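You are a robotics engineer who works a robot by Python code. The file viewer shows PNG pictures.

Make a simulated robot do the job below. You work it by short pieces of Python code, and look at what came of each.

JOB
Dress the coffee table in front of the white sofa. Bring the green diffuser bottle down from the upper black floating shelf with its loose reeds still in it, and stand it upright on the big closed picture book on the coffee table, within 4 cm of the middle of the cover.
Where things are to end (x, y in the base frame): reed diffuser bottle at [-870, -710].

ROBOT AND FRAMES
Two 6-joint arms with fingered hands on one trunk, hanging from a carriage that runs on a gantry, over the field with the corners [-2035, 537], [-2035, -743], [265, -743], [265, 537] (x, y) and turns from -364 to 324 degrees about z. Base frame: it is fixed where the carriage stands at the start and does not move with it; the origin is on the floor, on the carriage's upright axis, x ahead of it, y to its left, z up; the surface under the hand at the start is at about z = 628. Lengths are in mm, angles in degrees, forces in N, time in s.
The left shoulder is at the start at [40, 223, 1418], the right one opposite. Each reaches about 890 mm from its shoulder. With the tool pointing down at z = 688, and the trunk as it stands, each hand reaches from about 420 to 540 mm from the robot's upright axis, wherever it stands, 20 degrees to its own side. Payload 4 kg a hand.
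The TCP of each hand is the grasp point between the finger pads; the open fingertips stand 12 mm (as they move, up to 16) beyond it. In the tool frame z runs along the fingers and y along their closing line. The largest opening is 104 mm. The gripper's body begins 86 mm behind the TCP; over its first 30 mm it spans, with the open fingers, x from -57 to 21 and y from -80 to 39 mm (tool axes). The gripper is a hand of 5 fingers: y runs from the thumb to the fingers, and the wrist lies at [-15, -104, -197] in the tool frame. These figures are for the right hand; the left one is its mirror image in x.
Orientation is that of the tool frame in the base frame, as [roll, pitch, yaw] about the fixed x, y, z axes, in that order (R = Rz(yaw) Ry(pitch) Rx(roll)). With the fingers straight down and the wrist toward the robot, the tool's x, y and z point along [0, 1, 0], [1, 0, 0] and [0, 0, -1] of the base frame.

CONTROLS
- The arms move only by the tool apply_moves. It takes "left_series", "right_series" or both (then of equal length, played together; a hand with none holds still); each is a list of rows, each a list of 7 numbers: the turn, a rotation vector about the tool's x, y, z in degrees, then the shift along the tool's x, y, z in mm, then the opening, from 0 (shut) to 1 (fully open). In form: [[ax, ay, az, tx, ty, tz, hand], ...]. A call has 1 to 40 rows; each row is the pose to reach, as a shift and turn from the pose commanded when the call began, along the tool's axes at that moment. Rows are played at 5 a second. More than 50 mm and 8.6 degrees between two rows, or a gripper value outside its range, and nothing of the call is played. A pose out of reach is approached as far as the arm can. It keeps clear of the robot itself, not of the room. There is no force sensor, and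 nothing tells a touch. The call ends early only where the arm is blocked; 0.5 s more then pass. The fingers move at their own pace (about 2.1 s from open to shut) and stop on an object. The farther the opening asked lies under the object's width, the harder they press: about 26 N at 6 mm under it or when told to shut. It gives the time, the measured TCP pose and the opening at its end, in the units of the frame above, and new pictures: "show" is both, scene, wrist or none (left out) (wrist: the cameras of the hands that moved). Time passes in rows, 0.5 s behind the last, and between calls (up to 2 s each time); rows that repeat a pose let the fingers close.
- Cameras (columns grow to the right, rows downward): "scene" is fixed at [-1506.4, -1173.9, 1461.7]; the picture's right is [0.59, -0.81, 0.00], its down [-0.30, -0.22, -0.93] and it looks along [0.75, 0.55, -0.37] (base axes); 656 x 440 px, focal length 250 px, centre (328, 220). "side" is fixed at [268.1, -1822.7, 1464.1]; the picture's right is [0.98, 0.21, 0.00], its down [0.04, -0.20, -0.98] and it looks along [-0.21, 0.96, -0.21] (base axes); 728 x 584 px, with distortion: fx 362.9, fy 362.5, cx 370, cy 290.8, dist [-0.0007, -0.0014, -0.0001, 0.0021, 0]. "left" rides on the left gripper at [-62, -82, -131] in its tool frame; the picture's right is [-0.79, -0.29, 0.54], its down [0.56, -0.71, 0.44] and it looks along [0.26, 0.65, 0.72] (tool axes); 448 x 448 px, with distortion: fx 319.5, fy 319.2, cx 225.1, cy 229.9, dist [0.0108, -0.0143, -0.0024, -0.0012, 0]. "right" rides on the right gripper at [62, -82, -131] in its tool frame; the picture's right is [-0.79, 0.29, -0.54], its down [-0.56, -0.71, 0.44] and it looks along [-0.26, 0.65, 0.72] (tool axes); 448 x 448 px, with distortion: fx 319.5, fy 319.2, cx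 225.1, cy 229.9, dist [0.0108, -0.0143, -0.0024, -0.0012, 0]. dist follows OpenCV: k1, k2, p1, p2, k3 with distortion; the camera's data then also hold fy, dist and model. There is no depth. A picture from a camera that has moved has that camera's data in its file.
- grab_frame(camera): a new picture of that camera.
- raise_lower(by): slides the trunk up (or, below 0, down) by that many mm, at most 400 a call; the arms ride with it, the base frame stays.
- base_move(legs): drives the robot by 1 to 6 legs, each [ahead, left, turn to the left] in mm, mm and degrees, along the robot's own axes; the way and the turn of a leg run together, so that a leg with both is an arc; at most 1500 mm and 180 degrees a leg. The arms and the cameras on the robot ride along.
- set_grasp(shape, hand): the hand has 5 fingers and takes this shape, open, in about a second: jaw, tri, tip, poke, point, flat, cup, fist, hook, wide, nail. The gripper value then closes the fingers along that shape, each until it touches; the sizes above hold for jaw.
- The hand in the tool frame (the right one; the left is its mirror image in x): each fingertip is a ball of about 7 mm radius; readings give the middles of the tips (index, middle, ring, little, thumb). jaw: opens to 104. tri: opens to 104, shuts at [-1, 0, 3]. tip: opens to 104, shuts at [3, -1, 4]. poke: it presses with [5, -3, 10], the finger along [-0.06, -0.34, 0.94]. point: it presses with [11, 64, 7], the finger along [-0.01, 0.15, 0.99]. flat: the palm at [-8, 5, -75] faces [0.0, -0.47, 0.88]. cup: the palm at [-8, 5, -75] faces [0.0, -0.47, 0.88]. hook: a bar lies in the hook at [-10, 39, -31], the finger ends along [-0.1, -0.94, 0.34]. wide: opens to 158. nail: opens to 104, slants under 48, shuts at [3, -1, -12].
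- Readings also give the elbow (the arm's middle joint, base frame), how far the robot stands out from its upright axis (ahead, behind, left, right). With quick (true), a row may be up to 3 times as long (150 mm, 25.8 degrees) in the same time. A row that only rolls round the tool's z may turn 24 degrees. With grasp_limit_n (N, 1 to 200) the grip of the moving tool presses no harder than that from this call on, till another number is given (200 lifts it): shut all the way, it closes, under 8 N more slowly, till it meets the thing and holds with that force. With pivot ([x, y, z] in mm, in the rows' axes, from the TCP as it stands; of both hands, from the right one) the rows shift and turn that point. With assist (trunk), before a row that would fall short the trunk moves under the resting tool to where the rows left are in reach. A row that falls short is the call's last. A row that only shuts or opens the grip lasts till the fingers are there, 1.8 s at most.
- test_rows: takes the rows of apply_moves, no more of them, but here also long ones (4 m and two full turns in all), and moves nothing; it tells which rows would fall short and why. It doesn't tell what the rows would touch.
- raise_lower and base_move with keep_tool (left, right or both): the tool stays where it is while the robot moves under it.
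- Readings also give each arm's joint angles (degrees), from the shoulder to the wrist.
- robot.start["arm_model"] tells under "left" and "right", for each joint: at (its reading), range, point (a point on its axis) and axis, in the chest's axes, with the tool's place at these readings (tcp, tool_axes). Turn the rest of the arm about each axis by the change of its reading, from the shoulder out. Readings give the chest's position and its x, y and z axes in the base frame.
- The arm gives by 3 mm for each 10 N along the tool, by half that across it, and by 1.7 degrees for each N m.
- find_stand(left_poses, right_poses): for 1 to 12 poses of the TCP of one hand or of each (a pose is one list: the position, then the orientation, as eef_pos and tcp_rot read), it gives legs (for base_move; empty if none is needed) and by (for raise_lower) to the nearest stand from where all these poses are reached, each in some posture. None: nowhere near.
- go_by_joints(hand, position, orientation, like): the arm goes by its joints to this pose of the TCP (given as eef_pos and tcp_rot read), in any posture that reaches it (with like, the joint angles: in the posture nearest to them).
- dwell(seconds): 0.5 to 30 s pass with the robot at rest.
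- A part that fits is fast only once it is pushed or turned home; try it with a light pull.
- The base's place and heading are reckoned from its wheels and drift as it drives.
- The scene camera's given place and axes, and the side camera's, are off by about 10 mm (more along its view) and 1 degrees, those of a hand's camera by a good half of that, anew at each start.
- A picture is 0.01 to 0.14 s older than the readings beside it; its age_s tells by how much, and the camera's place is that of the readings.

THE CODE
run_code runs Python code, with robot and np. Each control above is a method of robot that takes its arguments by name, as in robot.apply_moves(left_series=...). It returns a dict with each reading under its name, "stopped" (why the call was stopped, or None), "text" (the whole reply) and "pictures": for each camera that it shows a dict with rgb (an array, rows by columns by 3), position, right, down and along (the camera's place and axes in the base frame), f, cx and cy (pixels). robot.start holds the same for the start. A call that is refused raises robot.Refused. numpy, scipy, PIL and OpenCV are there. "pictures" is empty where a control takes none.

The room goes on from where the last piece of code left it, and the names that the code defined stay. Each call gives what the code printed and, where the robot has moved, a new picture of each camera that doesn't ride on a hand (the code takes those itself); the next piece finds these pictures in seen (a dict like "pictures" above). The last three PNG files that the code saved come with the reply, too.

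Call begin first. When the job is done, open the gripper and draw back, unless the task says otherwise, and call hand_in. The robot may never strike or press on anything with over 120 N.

Request:
begin()

```text
The code runs in /workdir/runs/start0.
time: 0.0
left_eef_pos: [372.1, 564.7, 1718.0]
left_tcp_rot: [179.9, 0.0, 90.0]
left_finger_gap: 103.5
left_shape: jaw
left_fingertips: [[-11.3, 57.8, 3.9], [9.3, 58.4, 4.4], [30.8, 58.8, -0.1], [54.6, 55.1, -17.8], [-0.4, -59.4, 2.6]]
left_joint angles: [-11.3, 141.2, 0.0, 18.4, -25.5, 104.8, 142.0]
left_elbow: [122.9, 440.9, 1680.8]
right_eef_pos: [564.7, -290.6, 980.0]
right_tcp_rot: [179.9, -0.1, 90.1]
right_finger_gap: 103.6
right_shape: jaw
right_fingertips: [[11.2, 58.4, 2.9], [-9.6, 59.0, 4.1], [-31.3, 58.8, 0.5], [-55.4, 55.1, -17.8], [-0.5, -59.3, 1.4]]
right_joint angles: [15.5, 3.4, 0.0, 95.6, 3.3, -74.2, 0.3]
right_elbow: [163.5, -244.6, 1096.2]
trunk travel left (down, up): [-671.0, 129.0]
robot x, y, heading: [-1.0, 2.0, 0.2]
stands out: [641.0, 94.0, 678.0, 353.0]
chest position: [0.7, 0.5, 1418.4]
chest axes: [[1.0, 0.0, 0.0], [0.0, 1.0, 0.0], [0.0, 0.0, 1.0]]
at 0 s; pictures: scene, side
```

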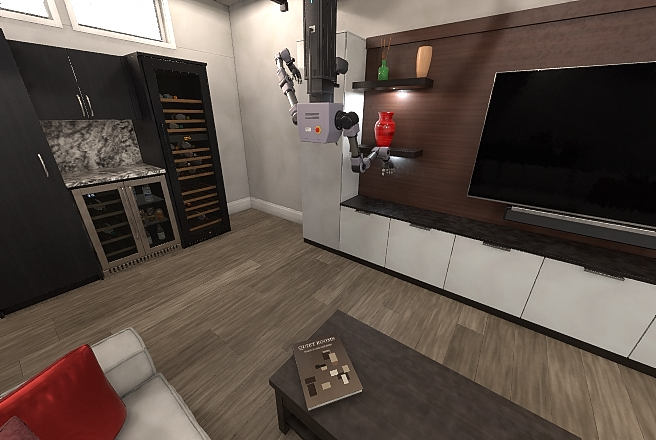

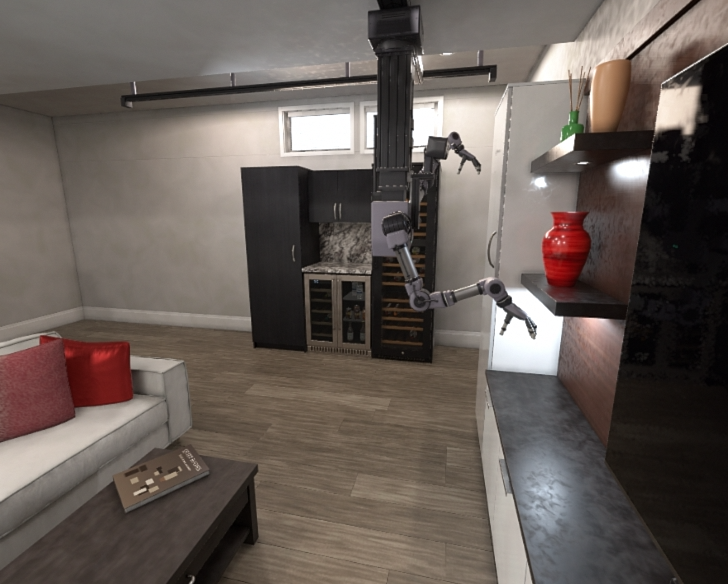

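```python
from PIL import Image
import json
st=robot.start
print(st.keys())
for k,v in st['pictures'].items():
    print(k,{a:(b if a!='rgb' else b.shape) for a,b in v.items()})
print(st['arm_model'])
def crop(p,box,s,name):
    im=Image.fromarray(p['rgb'] if isinstance(p,dict) else p).crop(box)
    im=im.resize((im.width*s,im.height*s),Image.BICUBIC); im.save(name)
crop(st['pictures']['scene'],(340,20,460,130),8,'a.png')
crop(st['pictures']['side'],(510,50,670,190),6,'b.png')
crop(st['pictures']['scene'],(260,300,400,430),7,'c.png')
```

```text
dict_keys(['stopped', 'text', 'time', 'left_eef_pos', 'left_tcp_rot', 'left_finger_gap', 'left_shape', 'left_fingertips', 'left_joint angles', 'left_elbow', 'right_eef_pos', 'right_tcp_rot', 'right_finger_gap', 'right_shape', 'right_fingertips', 'right_joint angles', 'right_elbow', 'trunk travel left (down, up)', 'robot x, y, heading', 'stands out', 'chest position', 'chest axes', 'pictures', 'arm_model'])
scene {'position': array([-1506.4, -1173.9,  1461.7]), 'right': array([ 0.5922, -0.8058,  0.    ]), 'down': array([-0.2964, -0.2178, -0.9299]), 'along': array([ 0.7493,  0.5507, -0.3678]), 'f': 250.2, 'cx': 328.0, 'cy': 220.0, 'age_s': 0.098, 'rgb': (440, 656, 3)}
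right {'position': array([ 483.5, -229.7, 1112.7]), 'right': array([ 0.2871, -0.7895,  0.5424]), 'down': array([-0.7059, -0.5572, -0.4374]), 'along': array([ 0.6474, -0.2573, -0.7174]), 'f': 319.5, 'cx': 225.1, 'cy': 229.9, 'fy': 319.2, 'dist': array([ 0.0108, -0.0143, -0.0024, -0.0012,  0.    ]), 'model': 'radial', 'age_s': 0.114, 'rgb': (448, 448, 3)}
left {'position': array([ 290.3,  503.3, 1850.3]), 'right': array([-0.2883, -0.7887, -0.5431]), 'down': array([-0.7047,  0.5587, -0.4373]), 'along': array([ 0.6483,  0.2566, -0.7168]), 'f': 319.5, 'cx': 225.1, 'cy': 229.9, 'fy': 319.2, 'dist': array([ 0.0108, -0.0143, -0.0024, -0.0012,  0.    ]), 'model': 'radial', 'age_s': 0.114, 'rgb': (448, 448, 3)}
side {'position': array([  268.1, -1822.7,  1464.1]), 'right': array([0.9767, 0.2147, 0.    ]), 'down': array([ 0.0448, -0.2038, -0.978 ]), 'along': array([-0.21  ,  0.9552, -0.2087]), 'f': 362.9, 'cx': 370.0, 'cy': 290.8, 'fy': 362.5, 'dist': array([-0.0007, -0.0014, -0.0001,  0.0021,  0.    ]), 'model': 'radial', 'age_s': 0.094, 'rgb': (584, 728, 3)}
{'left': {'at': [-11.31, 141.17, 0.0, 18.42, -25.5, 104.77, 142.03], 'range': [[-66.0, 170.0], [-23.0, 147.0], [0.0, 0.0], [2.0, 144.0], [-164.0, 164.0], [-115.0, 115.0], [-172.0, 172.0]], 'point': [[40.0, 152.4, 0.0], [40.0, 223.0, 0.0], [55.8, 287.7, 78.9], [122.3, 438.8, 257.0], [140.5, 503.6, 335.4], [266.8, 579.2, 497.8], [299.9, 579.2, 453.9]], 'axis': [[0.0, -1.0, 0.0], [0.9806, 0.0, -0.1962], [0.0, 0.0, 0.0], [-0.123, 0.779, -0.6148], [-0.4548, -0.5949, -0.6628], [-0.4908, 0.7884, -0.3708], [-0.6027, 0.0002, 0.798]], 'slides': [False, False, False, False, False, False, False], 'tcp': [371.4, 564.1, 300.7], 'tool_axes': [[0.0003, 1.0, 0.0], [1.0, -0.0003, 0.0011], [0.0011, 0.0, -1.0]]}, 'right': {'at': [15.53, 3.41, 0.0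, 95.63, 3.29, -74.16, 0.35], 'range': [[-66.0, 170.0], [-23.0, 147.0], [0.0, 0.0], [2.0, 144.0], [-164.0, 164.0], [-115.0, 115.0], [-172.0, 172.0]], 'point': [[40.0, -152.3, 0.0], [40.0, -223.0, 0.0], [67.6, -229.1, -99.3], [161.2, -243.4, -322.8], [264.3, -244.7, -315.4], [460.4, -306.0, -239.3], [493.5, -306.0, -283.3]], 'axis': [[0.0, -1.0, 0.0], [-0.9635, 0.0, -0.2678], [0.0, 0.0, 0.0], [-0.0159, -0.9982, 0.0572], [0.9326, 0.0058, 0.3608], [0.0048, -1.0, 0.0037], [0.6017, -0.0001, -0.7987]], 'slides': [False, False, False, False, False, False, False], 'tcp': [564.9, -291.0, -436.6], 'tool_axes': [[0.0, 1.0, -0.0001], [1.0, 0.0, -0.0001], [-0.0001, -0.0001, -1.0]]}}
at 0 s; pictures: a.png, b.png, c.png
```

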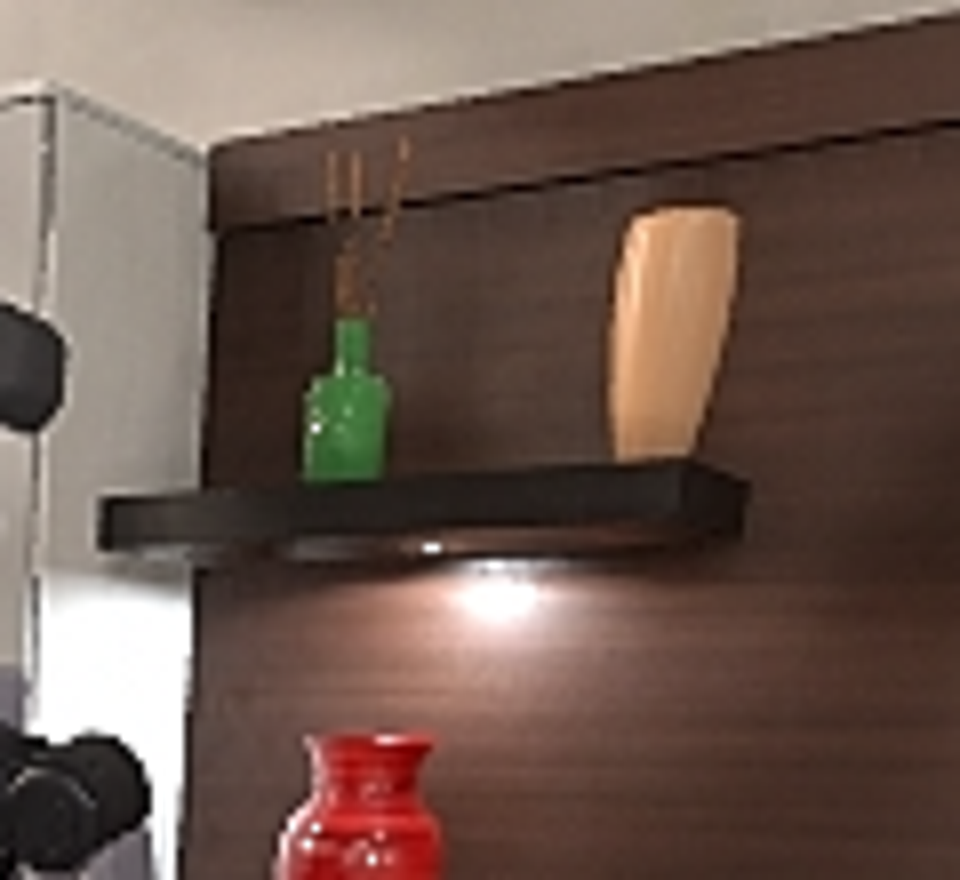

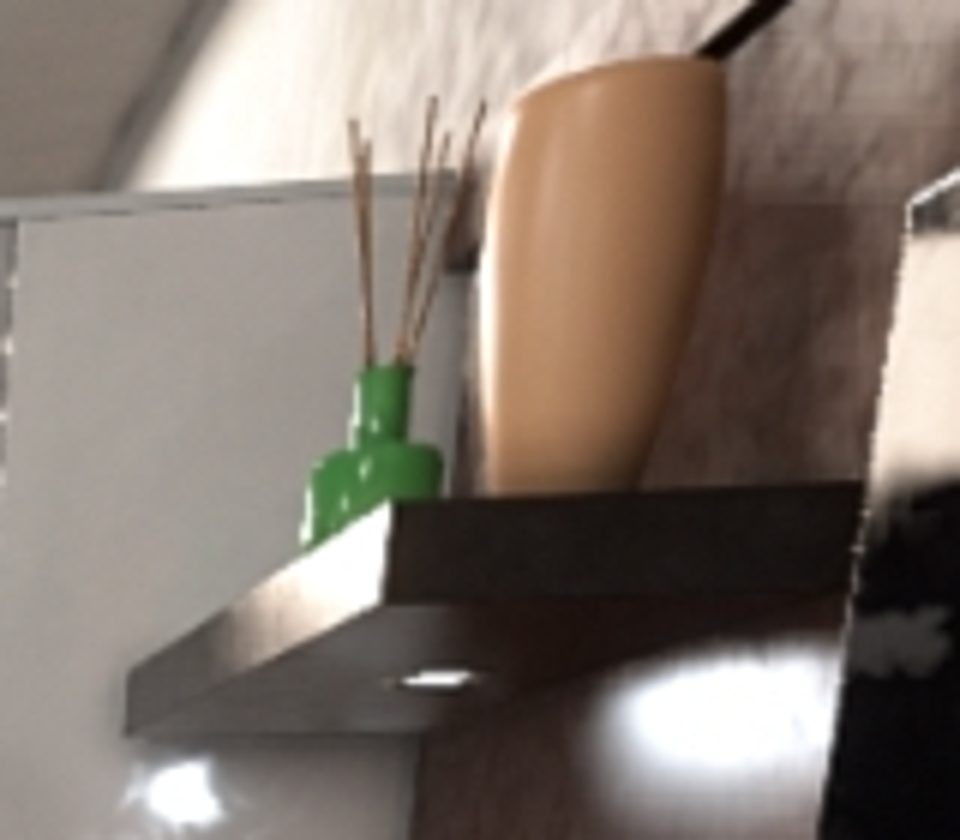

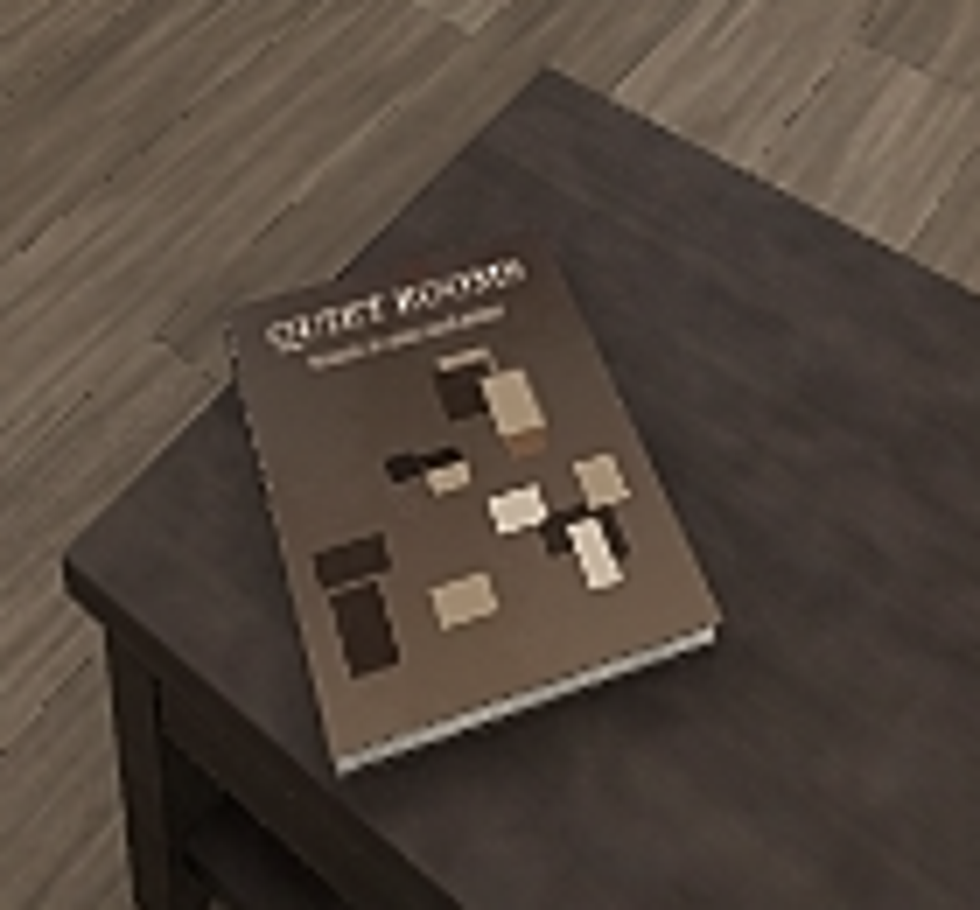

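```python
import cv2
from scipy.spatial.transform import Rotation as Rot
np.set_printoptions(precision=1,suppress=True,linewidth=160)
def Kof(p): return np.array([[p['f'],0,p['cx']],[0,p.get('fy',p['f']),p['cy']],[0,0,1.]])
def Rof(p): return np.array([p['right'],p['down'],p['along']]).T
def ray(p,uv):
    d=np.array(p.get('dist',np.zeros(5)),float)
    x=cv2.undistortPoints(np.array([[uv]],float),Kof(p),d)[0,0]
    v=Rof(p)@np.array([x[0],x[1],1]); return np.array(p['position'],float),v/np.linalg.norm(v)
def proj(p,X):
    X=np.atleast_2d(np.array(X,float)); c=(X-p['position'])@Rof(p)
    d=np.array(p.get('dist',np.zeros(5)),float)
    return cv2.projectPoints(c,np.zeros(3),np.zeros(3),Kof(p),d)[0][:,0]
def tri(*obs):
    A=np.zeros((3,3));b=np.zeros(3);rs=[]
    for p,uv in obs:
        o,v=ray(p,uv);M=np.eye(3)-np.outer(v,v);A+=M;b+=M@o;rs.append((o,M))
    X=np.linalg.solve(A,b); return X,[round(float(np.linalg.norm(M@(X-o))),1) for o,M in rs]
def onz(p,uv,z):
    o,v=ray(p,uv);return o+v*(z-o[2])/v[2]
S=st['pictures']['scene'];D=st['pictures']['side']
def a(u,v): return (340+u/8-.5,20+v/8-.5)
def b(u,v): return (510+u/6-.5,50+v/6-.5)
def c(u,v): return (260+u/7-.5,300+v/7-.5)
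print('neck top',tri((S,a(353,319)),(D,b(386,367))))
print('shoulder',tri((S,a(348,378)),(D,b(378,452))))
print('shelf near front top',tri((S,a(688,458)),(D,b(392,500))))
print('shelf near front bot',tri((S,a(684,515)),(D,b(385,602))))
print('shelf far front top',tri((S,a(100,497)),(D,b(130,676))))
print('shelf far front bot',tri((S,a(100,550)),(D,b(124,734))))
print('vase top',tri((S,a(684,212)),(D,b(620,75))))
print('reed',tri((S,a(407,140)),(D,b(484,100))))
crop(D,(100,430,280,540),6,'a.png')
crop(st['pictures']['left'],(0,0,448,448),2,'b.png')
crop(st['pictures']['right'],(0,0,448,448),2,'c.png')
```

```text
neck top (array([ 725.3, -103.5, 1904. ]), [35.2, 35.2])
shoulder (array([ 726.4, -102.7, 1851. ]), [35.4, 35.4])
shelf near front top (array([ 630.3, -498.6, 1739.3]), [28.4, 28.4])
shelf near front bot (array([ 631.5, -501.9, 1690.3]), [30.4, 30.4])
shelf far front top (array([ 625.5,  133.4, 1743.9]), [39.6, 39.6])
shelf far front bot (array([ 624.8,  130.2, 1695.6]), [36.0, 36.0])
vase top (array([ 735.5, -429.6, 1959.1]), [30.7, 30.7])
reed (array([ 758. , -130.9, 2058.3]), [38.8, 38.8])
at 0 s; pictures: a.png, b.png, c.png
```

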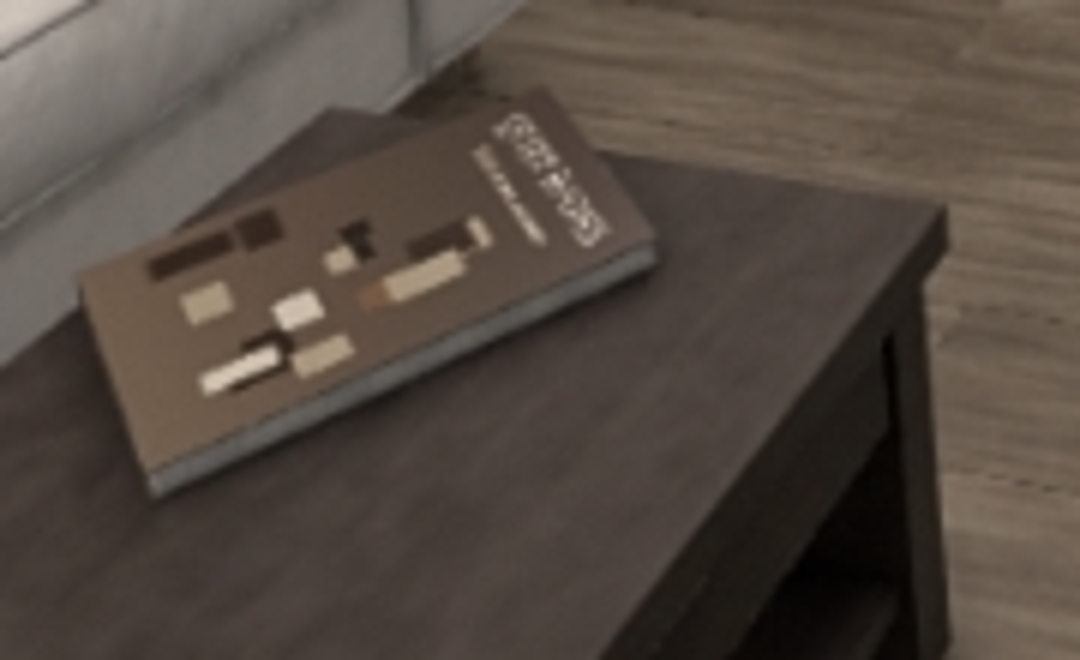

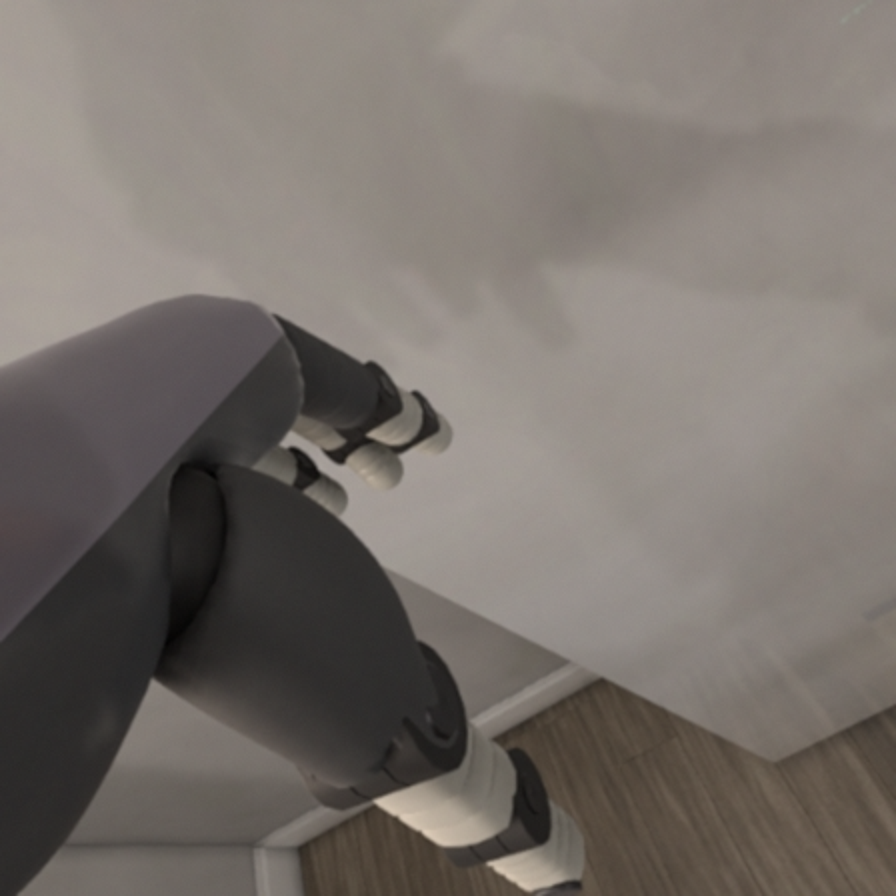

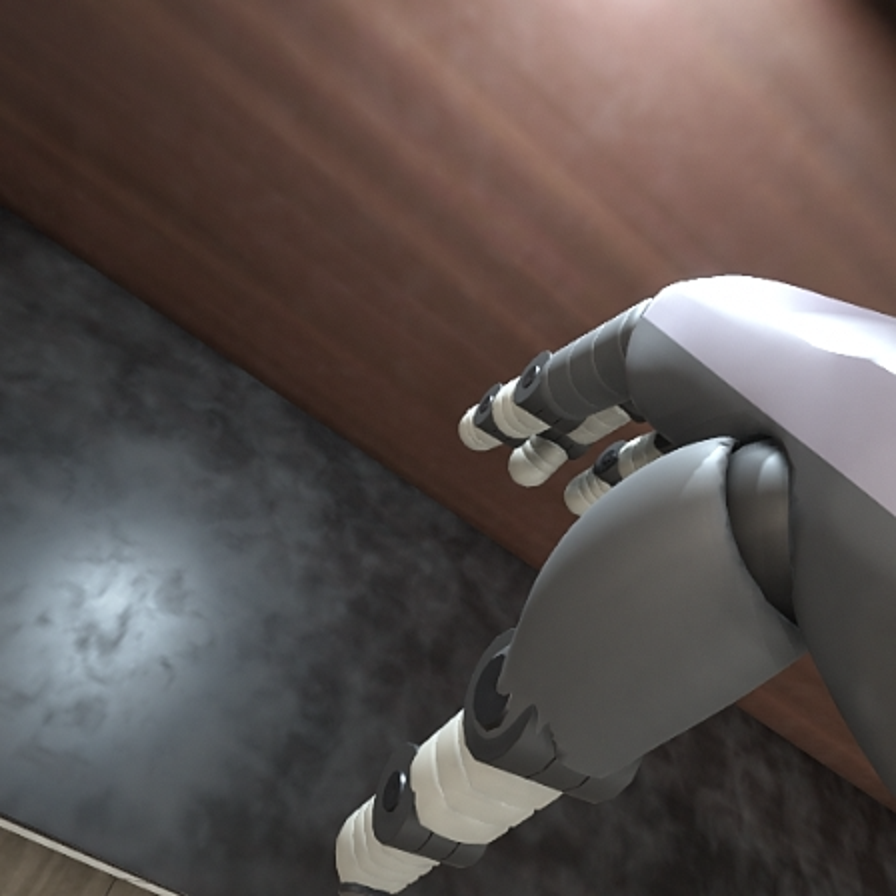

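```python
def d_(u,v): return (100+u/6-.5,430+v/6-.5)
cs=[tri((S,c(*p)),(D,d_(*q))) for p,q in [((225,320),(542,86)),((543,236),(655,237)),((722,620),(150,470)),((336,760),(78,275))]]
for x in cs: print('book',x)
print('mid',np.mean([x[0] for x in cs],0))
print('table',tri((S,c(548,68)),(D,d_(946,205))),tri((S,c(63,555)),(D,d_(330,108))))
print('cab top front near',tri((S,a(50,88)),(D,(510,85))))
print('lower shelf near front top',tri((S,(415,153)),(D,(556,304))))
AM=st['arm_model']
def fk(side,q,pts=False):
    m=AM[side];R=np.eye(3);t=np.zeros(3);P=[]
    for i in range(7):
        p=np.array(m['point'][i]);P.append(R@p+t)
        ax=np.array(m['axis'][i])
        if np.linalg.norm(ax)<.1: continue
        Ri=Rot.from_rotvec(ax/np.linalg.norm(ax)*np.radians(q[i]-m['at'][i])).as_matrix()
        t=t+R@(p-Ri@p);R=R@Ri
    T=R@np.array(m['tcp'])+t;Rt=R@np.array(m['tool_axes']).T
    return (T,Rt,np.array(P)) if pts else (T,Rt)
from scipy.optimize import least_squares
IDX=[0,1,3,4,5,6]
def ik(side,p,R,q0=None,n=25,seed=0):
    m=AM[side];rg=np.array(m['range'])[IDX];rs=np.random.RandomState(seed);out=[]
    def full(x):
        q=np.zeros(7);q[IDX]=x;return q
    def f(x):
        T,Rt=fk(side,full(x));return np.r_[T-p,200*Rot.from_matrix(Rt@R.T).as_rotvec()]
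    starts=[np.clip(np.array(q0)[IDX],rg[:,0]+.01,rg[:,1]-.01)] if q0 is not None else [rs.uniform(rg[:,0],rg[:,1]) for _ in range(n)]
    for x0 in starts:
        r=least_squares(f,x0,bounds=(rg[:,0],rg[:,1]),max_nfev=60)
        if r.cost<.5 and not any(np.abs(full(r.x)-o).max()<2 for o in out): out.append(full(r.x))
    return out
def Rlevel(yaw):
    z=np.array([np.cos(np.radians(yaw)),np.sin(np.radians(yaw)),0]);x=np.array([0,0,1.]);return np.array([x,np.cross(z,x),z]).T
for yaw in (0,20,37):
  for p in ([650,-150,280],[650,-150,0],[650,-150,-200]):
    print(yaw,p,ik('right',np.array(p,float),Rlevel(yaw),n=10))
```

```text
book (array([-879.9, -506.6,  421. ]), [26.4, 26.4])
book (array([-682.9, -641. ,  419.6]), [24.1, 24.1])
book (array([-853.3, -889.1,  414.9]), [24.5, 24.5])
book (array([-1050. ,  -756.2,   414.8]), [25.9, 25.9])
mid [-866.5 -698.2  417.6]
table (array([-517. , -534.4,  398.6]), [28.0, 28.0]) (array([-1052.6,  -533.4,   394.7]), [28.4, 28.4])
cab top front near (array([ 501.6,  134.4, 2089.6]), [37.3, 37.3])
lower shelf near front top (array([ 631.3, -500.2, 1188.1]), [28.7, 28.7])
0 [650, -150, 280] []
0 [650, -150, 0] []
0 [650, -150, -200] []
20 [650, -150, 280] []
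20 [650, -150, 0] []
20 [650, -150, -200] [array([ 11.5, -22.7,   0. ,  91.5, -75.8, -20.7, 141.1]), array([ 10.6, -10.5,   0. , 110.8, 144.4,  33.2, -69.9])]
37 [650, -150, 280] [array([ 78.3, -17. ,   0. ,  96. , -16.8, -84. ,  88.3])]
37 [650, -150, 0] []
37 [650, -150, -200] [array([ 12.3, -19.4,   0. , 104. ,  -9.3, -25.9,  79.4])]
at 0 s; pictures: none, as the robot has not moved
```

```python
for yaw in (0,20,37):
  for xy in ([600,-300],[600,-420],[680,-250],[680,-380]):
    for z in (290,0,-230):
      sol=ik('right',np.array(xy+[z],float),Rlevel(yaw),n=6)
      print(yaw,xy,z,[ (list(np.round(s[IDX]).astype(int).tolist()), np.round(fk('right',s,True)[2][3]).astype(int).tolist()) for s in sol])
```

```text
0 [600, -300] 290 [([79, -13, 94, -50, -84, 93], [376, -147, -32])]
0 [600, -300] 0 [([31, -18, 114, -56, -57, 107], [234, -118, -265])]
0 [600, -300] -230 [([6, -7, 95, -82, -38, 161], [106, -179, -336]), ([5, 2, 118, 127, 48, -46], [98, -235, -340])]
0 [600, -420] 290 [([79, 7, 95, -30, -86, 94], [381, -265, -34])]
0 [600, -420] 0 [([30, 12, 115, -34, -66, 117], [234, -292, -278])]
0 [600, -420] -230 [([6, 13, 95, -64, -39, 164], [104, -300, -331]), ([5, 28, 113, 142, 54, -32], [95, -387, -299])]
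0 [680, -250] 290 [([82, -16, 74, -56, -75, 108], [372, -129, -16])]
0 [680, -250] 0 [([39, -20, 94, -67, -53, 123], [266, -107, -234])]
0 [680, -250] -230 [([19, -11, 77, -93, -40, 171], [179, -157, -309]), ([17, -8, 101, 115, 44, -42], [170, -175, -316])]
0 [680, -380] 290 [([82, 0, 78, -38, -74, 102], [385, -226, -18])]
0 [680, -380] 0 [([39, 2, 97, -45, -57, 120], [280, -232, -248])]
0 [680, -380] -230 [([19, 6, 78, -75, -36, 168], [180, -256, -314]), ([18, 15, 99, 134, 46, -38], [170, -311, -308])]
20 [600, -300] 290 [([79, -3, 104, -20, -93, 89], [383, -207, -33])]
20 [600, -300] 0 [([29, -4, 125, -21, -64, 96], [234, -199, -285])]
20 [600, -300] -230 [([2, 1, 103, -49, -23, 138], [85, -230, -342]), ([2, 23, 117, 155, 38, -46], [80, -357, -316])]
20 [600, -420] 290 [([78, 20, 102, 3, -90, 94], [363, -341, -38])]
20 [600, -420] 0 [([22, 33, 121, -3, -58, 122], [175, -411, -256])]
20 [600, -420] -230 [([1, 26, 96, -48, -20, 163], [74, -372, -310]), ([0, 46, 110, 158, 34, -25], [70, -468, -241])]
20 [680, -250] 290 [([81, -9, 86, -27, -78, 94], [380, -168, -24])]
20 [680, -250] 0 [([37, -13, 106, -31, -53, 99], [265, -148, -251])]
20 [680, -250] -230 [([15, -5, 85, -66, -20, 149], [159, -194, -323]), ([14, 9, 102, 152, 32, -57], [154, -275, -322])]
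20 [680, -380] 290 [([81, 10, 86, -8, -78, 93], [380, -281, -23])]
20 [680, -380] 0 [([35, 14, 106, -11, -54, 108], [258, -305, -255]), ([-40, 141, 106, -10, -58, -114], [234, -439, 187])]
20 [680, -380] -230 [([15, 14, 82, -49, -17, 152], [158, -304, -314]), ([15, 30, 96, 163, 28, -46], [146, -393, -282])]
37 [600, -300] 290 [([78, 10, 107, 10, -95, 93], [378, -284, -38]), ([-1, 146, 105, -1, -15, -123], [74, -415, 285])]
37 [600, -300] 0 [([26, 16, 128, 8, -63, 101], [211, -320, -284]), ([-31, 130, 120, -29, -55, -118], [179, -488, 171]), ([26, 51, 120, -154, 51, -59], [163, -490, -181])]
37 [600, -300] -230 [([2, 11, 109, 1, -21, 100], [80, -287, -337])]
37 [600, -420] 290 [([77, 32, 100, 31, -86, 96], [330, -407, -37]), ([0, 130, 90, -17, 0, -123], [71, -485, 223])]
37 [600, -420] 0 [([14, 54, 118, 18, -37, 129], [117, -502, -189]), ([15, 78, 107, -143, 24, -48], [88, -559, -64]), ([-18, 125, 119, 157, 42, 54], [130, -505, 178])]
37 [600, -420] -230 [([0, 33, 98, -1, -8, 124], [69, -410, -289]), ([0, 52, 90, -140, 0, -78], [71, -493, -214])]
37 [680, -250] 290 [([81, 0, 91, 0, -82, 90], [384, -223, -26])]
37 [680, -250] 0 [([36, 0, 111, 0, -58, 90], [268, -223, -259]), ([36, 26, 107, -161, 52, -81], [248, -374, -230])]
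37 [680, -250] -230 [([15, 0, 95, 0, -20, 90], [160, -223, -324]), ([15, 20, 91, -162, 17, -89], [155, -340, -304])]
37 [680, -380] 290 [([81, 19, 86, 19, -78, 89], [366, -336, -19])]
37 [680, -380] 0 [([34, 27, 106, 20, -49, 100], [235, -380, -238]), ([-39, 134, 94, -43, -41, -94], [213, -470, 168]), ([34, 46, 94, -138, 37, -85], [200, -471, -180])]
37 [680, -380] -230 [([15, 20, 91, 20, -16, 91], [155, -343, -303]), ([16, 27, 74, -77, 7, -167], [154, -377, -287])]
at 0 s; pictures: none, as the robot has not moved
```

```python
print('rail',tri((S,(283,4)),(D,(493,74))))
def show(r,keys=('stopped','time','right_eef_pos','right_tcp_rot','right_finger_gap','right_joint angles','right_elbow','left_eef_pos','robot x, y, heading','chest position','trunk travel left (down, up)')):
    for k in keys:
        if k in r: print(k,r[k])
r=robot.base_move(legs=[[-300,0,0],[0,130,0]]);show(r)
```

```text
rail (array([ 471.2,  777.3, 2366.8]), [51.1, 51.1])
stopped None
time 3.1
right_eef_pos [263.9, -161.1, 981.8]
right_tcp_rot [179.9, -0.1, 90.0]
right_finger_gap 103.7
right_joint angles [15.5, 3.4, 0.0, 95.6, 3.3, -74.2, 0.3]
right_elbow [-138.3, -111.5, 1096.2]
left_eef_pos [71.1, 693.5, 1720.4]
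robot x, y, heading [-304.4, 132.6, -0.1]
chest position [-301.3, 129.3, 1417.8]
trunk travel left (down, up) [-671.0, 129.0]
at 3 s; pictures: scene, side
```

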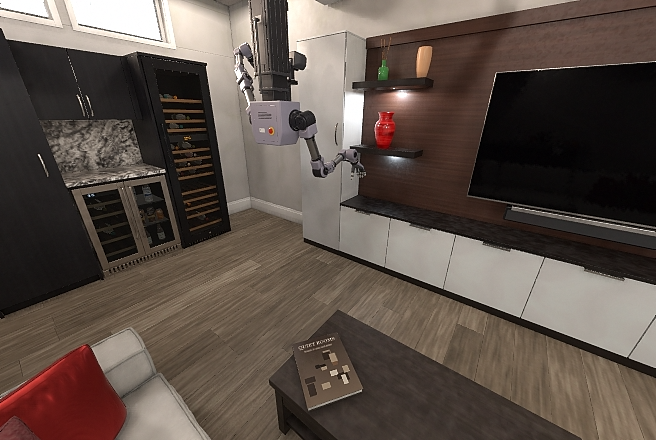

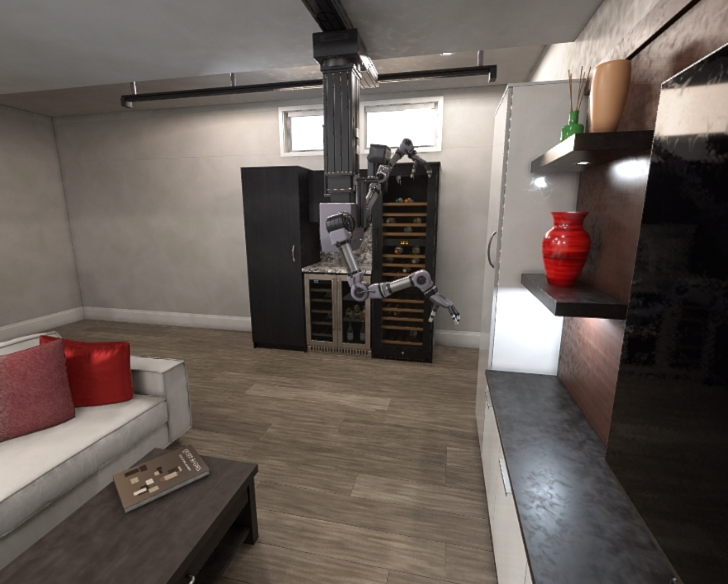

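```python
def rpy(R): return Rot.from_matrix(R).as_euler('xyz',degrees=True)
def Rm(e): return Rot.from_euler('xyz',e,degrees=True).as_matrix()
r=robot.raise_lower(by=115);show(r)
R0=Rlevel(37);print(rpy(R0), np.abs(Rm(rpy(R0))-R0).max())
r=robot.go_by_joints(hand='right',position=[300,-170,1830],orientation=rpy(R0).tolist(),like=[78,10,0,107,10,-95,93]);show(r)
P=[robot.grab_frame(camera='right')['pictures']['right']]
crop(P[-1],(0,0,448,448),2,'a.png')
```

```text
stopped None
time 5.0
right_eef_pos [264.9, -162.4, 1094.8]
right_tcp_rot [179.9, -0.1, 90.0]
right_finger_gap 103.7
right_joint angles [15.5, 3.4, 0.0, 95.6, 3.3, -74.2, 0.3]
right_elbow [-140.9, -111.4, 1210.8]
left_eef_pos [71.6, 694.5, 1832.4]
robot x, y, heading [-304.4, 133.0, -0.1]
chest position [-301.4, 131.0, 1532.2]
trunk travel left (down, up) [-786.0, 14.0]
solution.py:74: UserWarning: Gimbal lock detected. Setting third angle to zero since it is not possible to uniquely determine all angles.
[-143.  -90.    0.] 3.3306690738754696e-16
stopped None
time 8.2
right_eef_pos [301.3, -169.4, 1830.8]
right_tcp_rot [55.4, -89.8, 161.8]
right_finger_gap 103.7
right_joint angles [79.7, 9.8, 0.0, 105.6, 9.8, -94.9, 92.6]
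right_elbow [76.7, -153.3, 1500.1]
left_eef_pos [71.5, 694.4, 1832.8]
robot x, y, heading [-304.4, 133.0, -0.1]
chest position [-301.4, 131.0, 1532.3]
trunk travel left (down, up) [-786.0, 14.0]
at 8 s; pictures: scene, side, a.png
```

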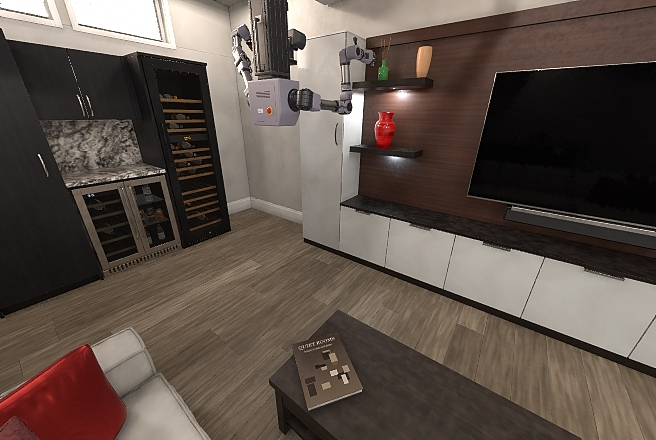

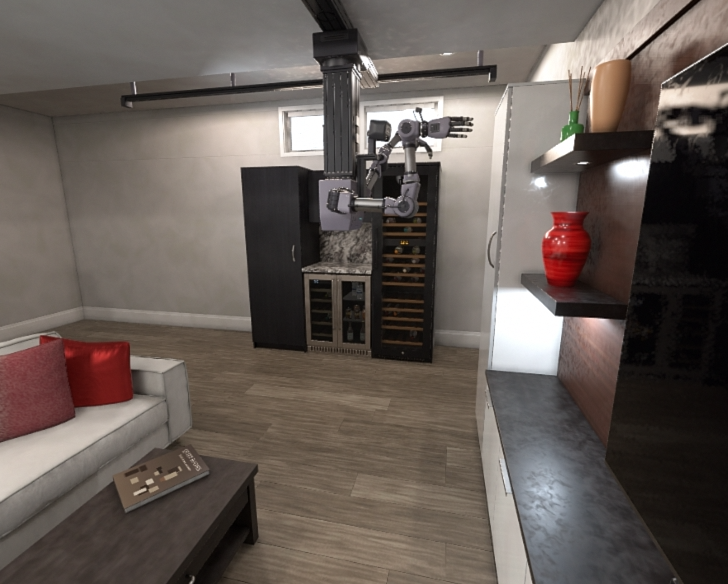

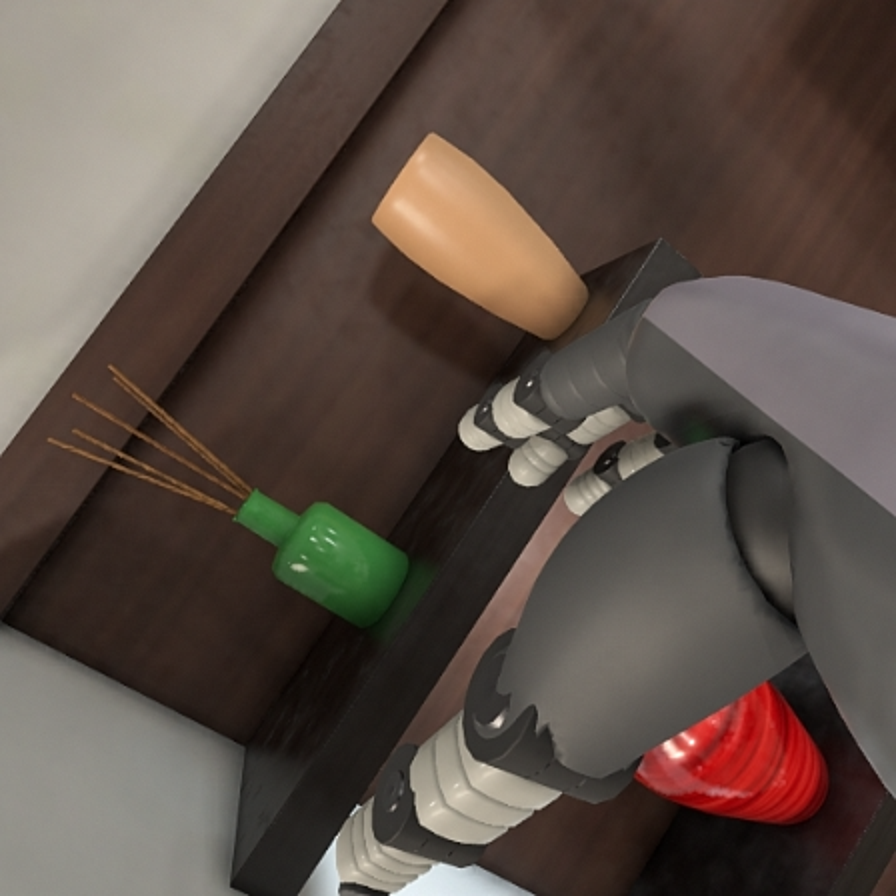

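```python
import warnings;warnings.filterwarnings('ignore')
last=r
def pose(r=None,side='right'):
    r=r or last
    return np.array(r[side+'_eef_pos'],float),Rm(r[side+'_tcp_rot'])
G=1.0
def rows_to(p,R=None,g=None,step=20,astep=4,side='right',smooth=True,hold=0):
    p0,Rc=pose(side=side);g=G if g is None else g
    dt=Rc.T@(np.array(p,float)-p0);rv=np.zeros(3) if R is None else Rot.from_matrix(Rc.T@R).as_rotvec(degrees=True)
    n=int(np.ceil(max(np.linalg.norm(dt)/step,np.linalg.norm(rv)/astep,1)*(1.57 if smooth else 1)))
    n=min(n,40-hold);s=np.arange(1,n+1)/n
    if smooth: s=(1-np.cos(np.pi*s))/2
    rows=[list(rv*k)+list(dt*k)+[g] for k in s]
    return [[float(x) for x in row] for row in rows+[rows[-1]]*hold]
def mv(p,R=None,g=None,step=20,astep=4,hold=0,**kw):
    global last
    last=robot.apply_moves(right_series=rows_to(p,R,g,step,astep,hold=hold),**kw)
    print('->',last['stopped'],last['right_eef_pos'],'gap',last['right_finger_gap'],'up',pose()[1][:,0].round(3).tolist(),last['right_joint angles'])
    return last
def snap(name=None,cam='right',s=2):
    p=robot.grab_frame(camera=cam)['pictures'][cam]
    if name: crop(p,(0,0,p['rgb'].shape[1],p['rgb'].shape[0]),s,name)
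    return p
mv([330,-350,1850],R0,step=30,hold=2);P.append(snap('a.png'))
mv([450,-280,1850],R0,step=30,hold=2);P.append(snap('b.png'))
mv([450,-130,1850],R0,step=30,hold=2);P.append(snap('c.png'))
```

```text
-> None [328.0, -351.1, 1849.5] gap 103.7 up [0.002, -0.003, 1.0] [85.9, 33.5, 0.0, 82.3, 33.9, -79.7, 86.0]
-> None [450.2, -279.7, 1847.8] gap 103.7 up [-0.0, 0.003, 1.0] [94.6, 17.3, 0.0, 56.8, 19.5, -63.0, 79.2]
-> None [450.6, -130.4, 1850.8] gap 103.7 up [0.0, 0.003, 1.0] [90.1, 1.0, 0.0, 67.1, 1.1, -67.2, 89.4]
at 15 s; pictures: scene, side, a.png, b.png, c.png
```

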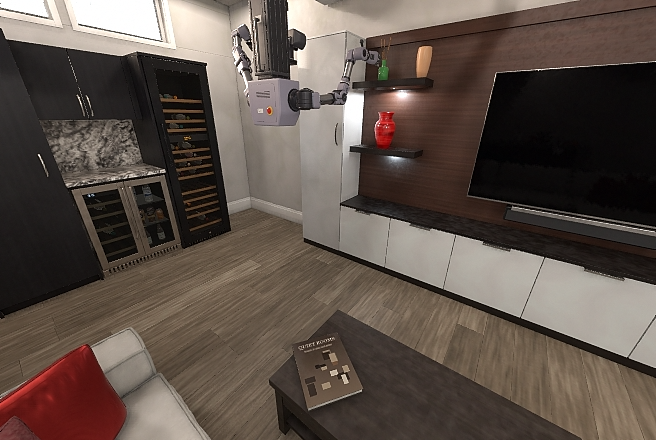

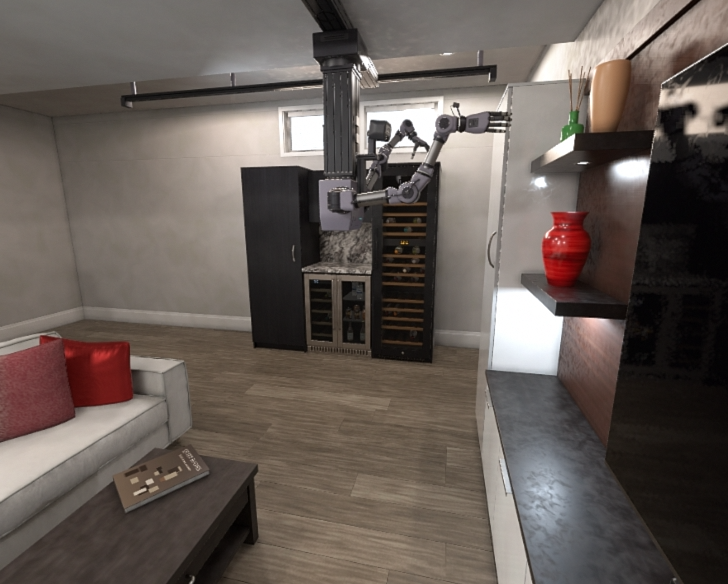

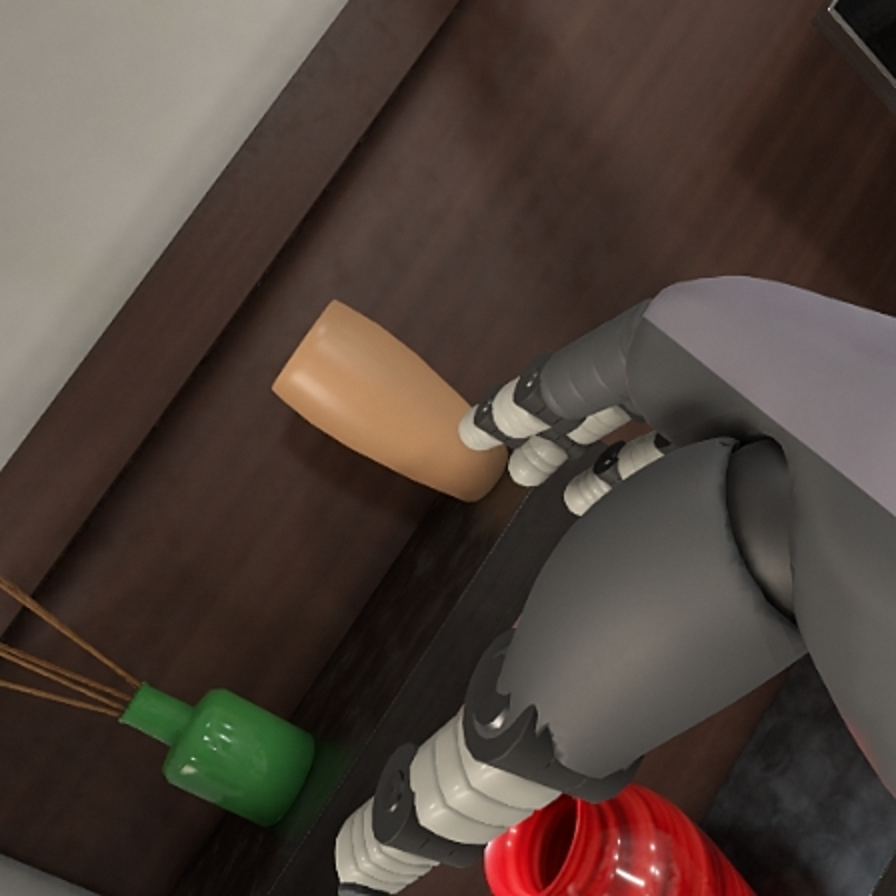

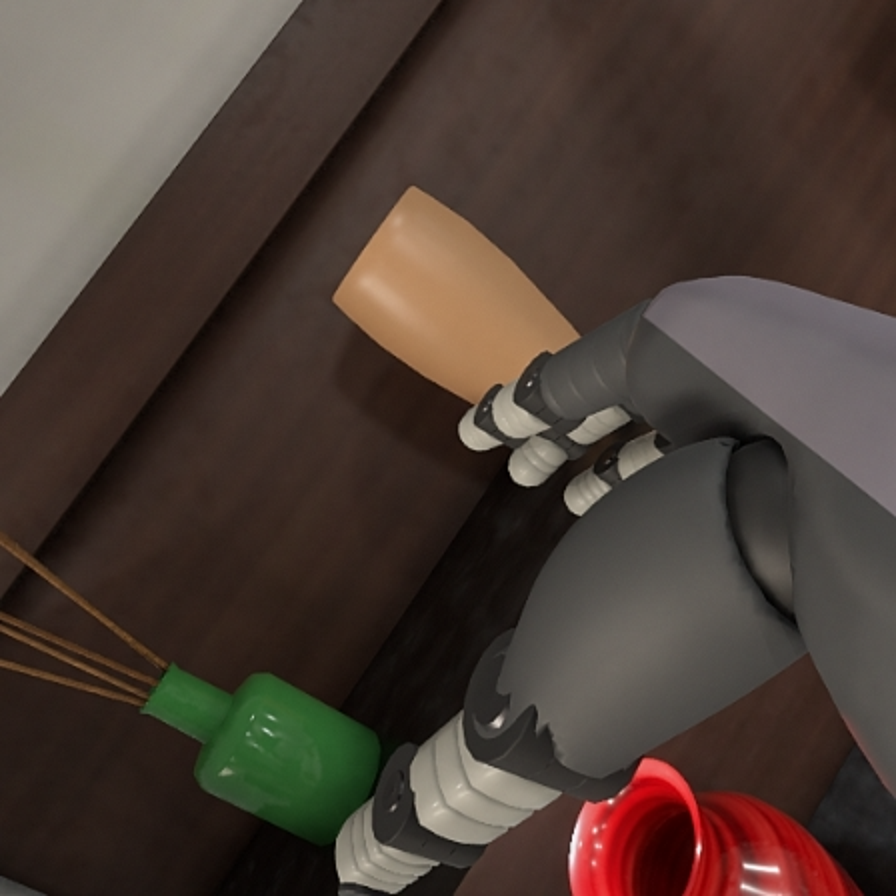

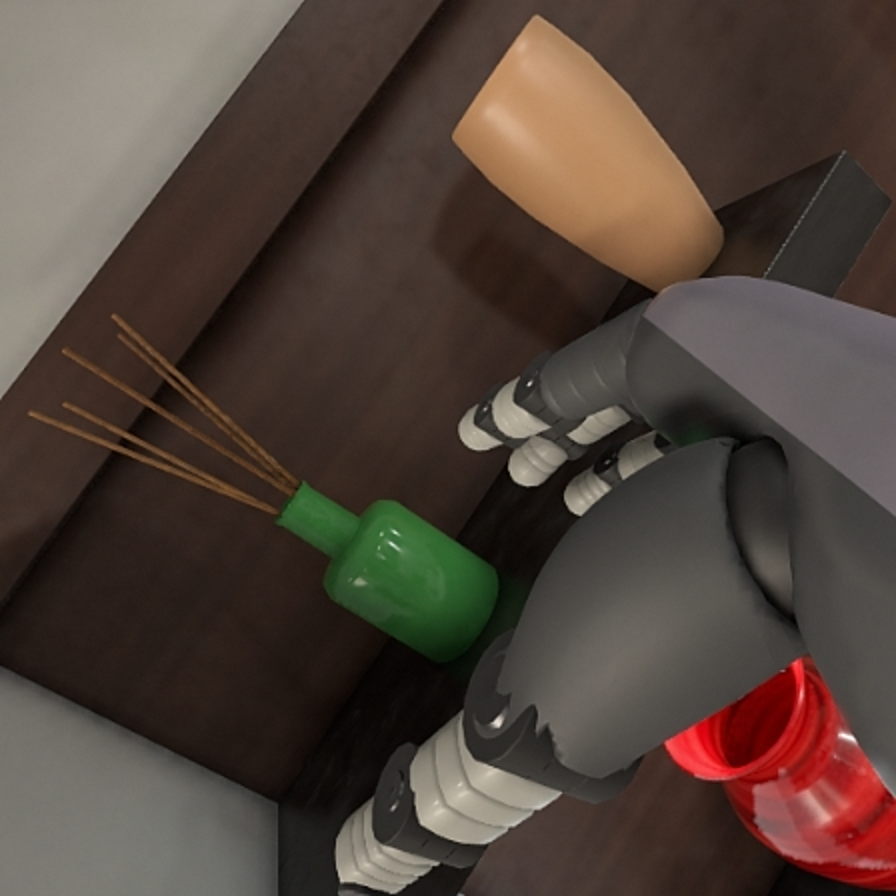

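```python
def h(u,v): return (u/2-.25,v/2-.25)
print('neck top',tri((P[0],h(245,504)),(P[1],h(132,702)),(P[2],h(157,686)),(P[3],h(290,503))))
print('shelf corner',tri((P[0],h(660,239)),(P[3],h(845,151))))
print('shelf back left',tri((P[0],h(245,746)),(P[3],h(278,802))))
def gmask(p):
    im=p['rgb'].astype(int);R_,G_,B_=im[...,0],im[...,1],im[...,2]
    m=((G_>R_*1.3)&(G_>B_*1.25)&(G_>42)).astype(np.uint8)
    m=cv2.morphologyEx(m,cv2.MORPH_OPEN,np.ones((2,2),np.uint8),anchor=(0,0)) if 0 else m
    n,l,s,_=cv2.connectedComponentsWithStats(m);k=1+np.argmax(s[1:,4]);m=(l==k).astype(np.uint8)
    c=max(cv2.findContours(m,cv2.RETR_EXTERNAL,cv2.CHAIN_APPROX_NONE)[0],key=len)[:,0]
    return m,c.astype(float)
th=np.linspace(0,2*np.pi,48,endpoint=False)
def ring(cx,cy,z,r): return np.c_[cx+r*np.cos(th),cy+r*np.sin(th),np.full(len(th),z)]
def hulls(p,x,T=None):
    cx,cy,z0,r,h1,h2,r2,rn,H=x
    body=np.vstack([ring(cx,cy,z0,r-2),ring(cx,cy,z0+3,r),ring(cx,cy,z0+h1,r),ring(cx,cy,z0+h2,r2)])
    neck=np.vstack([ring(cx,cy,z0+h2-5,rn),ring(cx,cy,z0+H,rn)])
    if T is not None: body=T(body);neck=T(neck)
    return [cv2.convexHull(proj(p,q).astype(np.float32)) for q in (body,neck)]
def sd(hs,pts): return np.array([max(cv2.pointPolygonTest(hh,(float(u),float(v)),True) for hh in hs) for u,v in pts])
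C=[gmask(p)[1] for p in P]
def res(x): return np.concatenate([sd(hulls(p,x),c)-.5 for p,c in zip(P,C)])
X0=tri((P[0],h(245,504)),(P[1],h(132,702)),(P[2],h(157,686)),(P[3],h(290,503)))[0]
f=least_squares(res,[X0[0],X0[1],X0[2]-160,38,95,108,28,15,160],loss='soft_l1',f_scale=.5,diff_step=None,x_scale=1,jac=lambda x:np.array([(res(x+e*.3)-res(x-e*.3))/.6 for e in np.eye(9)]).T)
B=f.x;print(B,np.median(np.abs(f.fun)))
def overlay(p,hs,s=4,pad=25):
    im=cv2.resize(p['rgb'],None,fx=s,fy=s,interpolation=cv2.INTER_CUBIC)
    for hh in hs: cv2.polylines(im,[((hh+.5)*s-.5).round().astype(np.int32)],True,(255,255,0),1)
    c=np.vstack(hs)[:,0].mean(0)*s
    return Image.fromarray(im).crop((int(c[0])-300,int(c[1])-250,int(c[0])+300,int(c[1])+250))
o=Image.new('RGB',(1200,1000))
for i,p in enumerate(P): o.paste(overlay(p,hulls(p,B)),(600*(i%2),500*(i//2)))
o.save('a.png')
```

```text
neck top (array([ 742.3,  -96.3, 1869.5]), [1.0, 1.2, 0.9, 1.5])
shelf corner (array([ 647.6, -489.6, 1715. ]), [0.3, 0.3])
shelf back left (array([ 872.1,  149.7, 1712.4]), [0.9, 0.9])
[ 743.4  -96.6 1718.4   40.1   92.4   99.6   34.3   16.1  151.2] 0.5201007197753948
at 15 s; pictures: a.png
```

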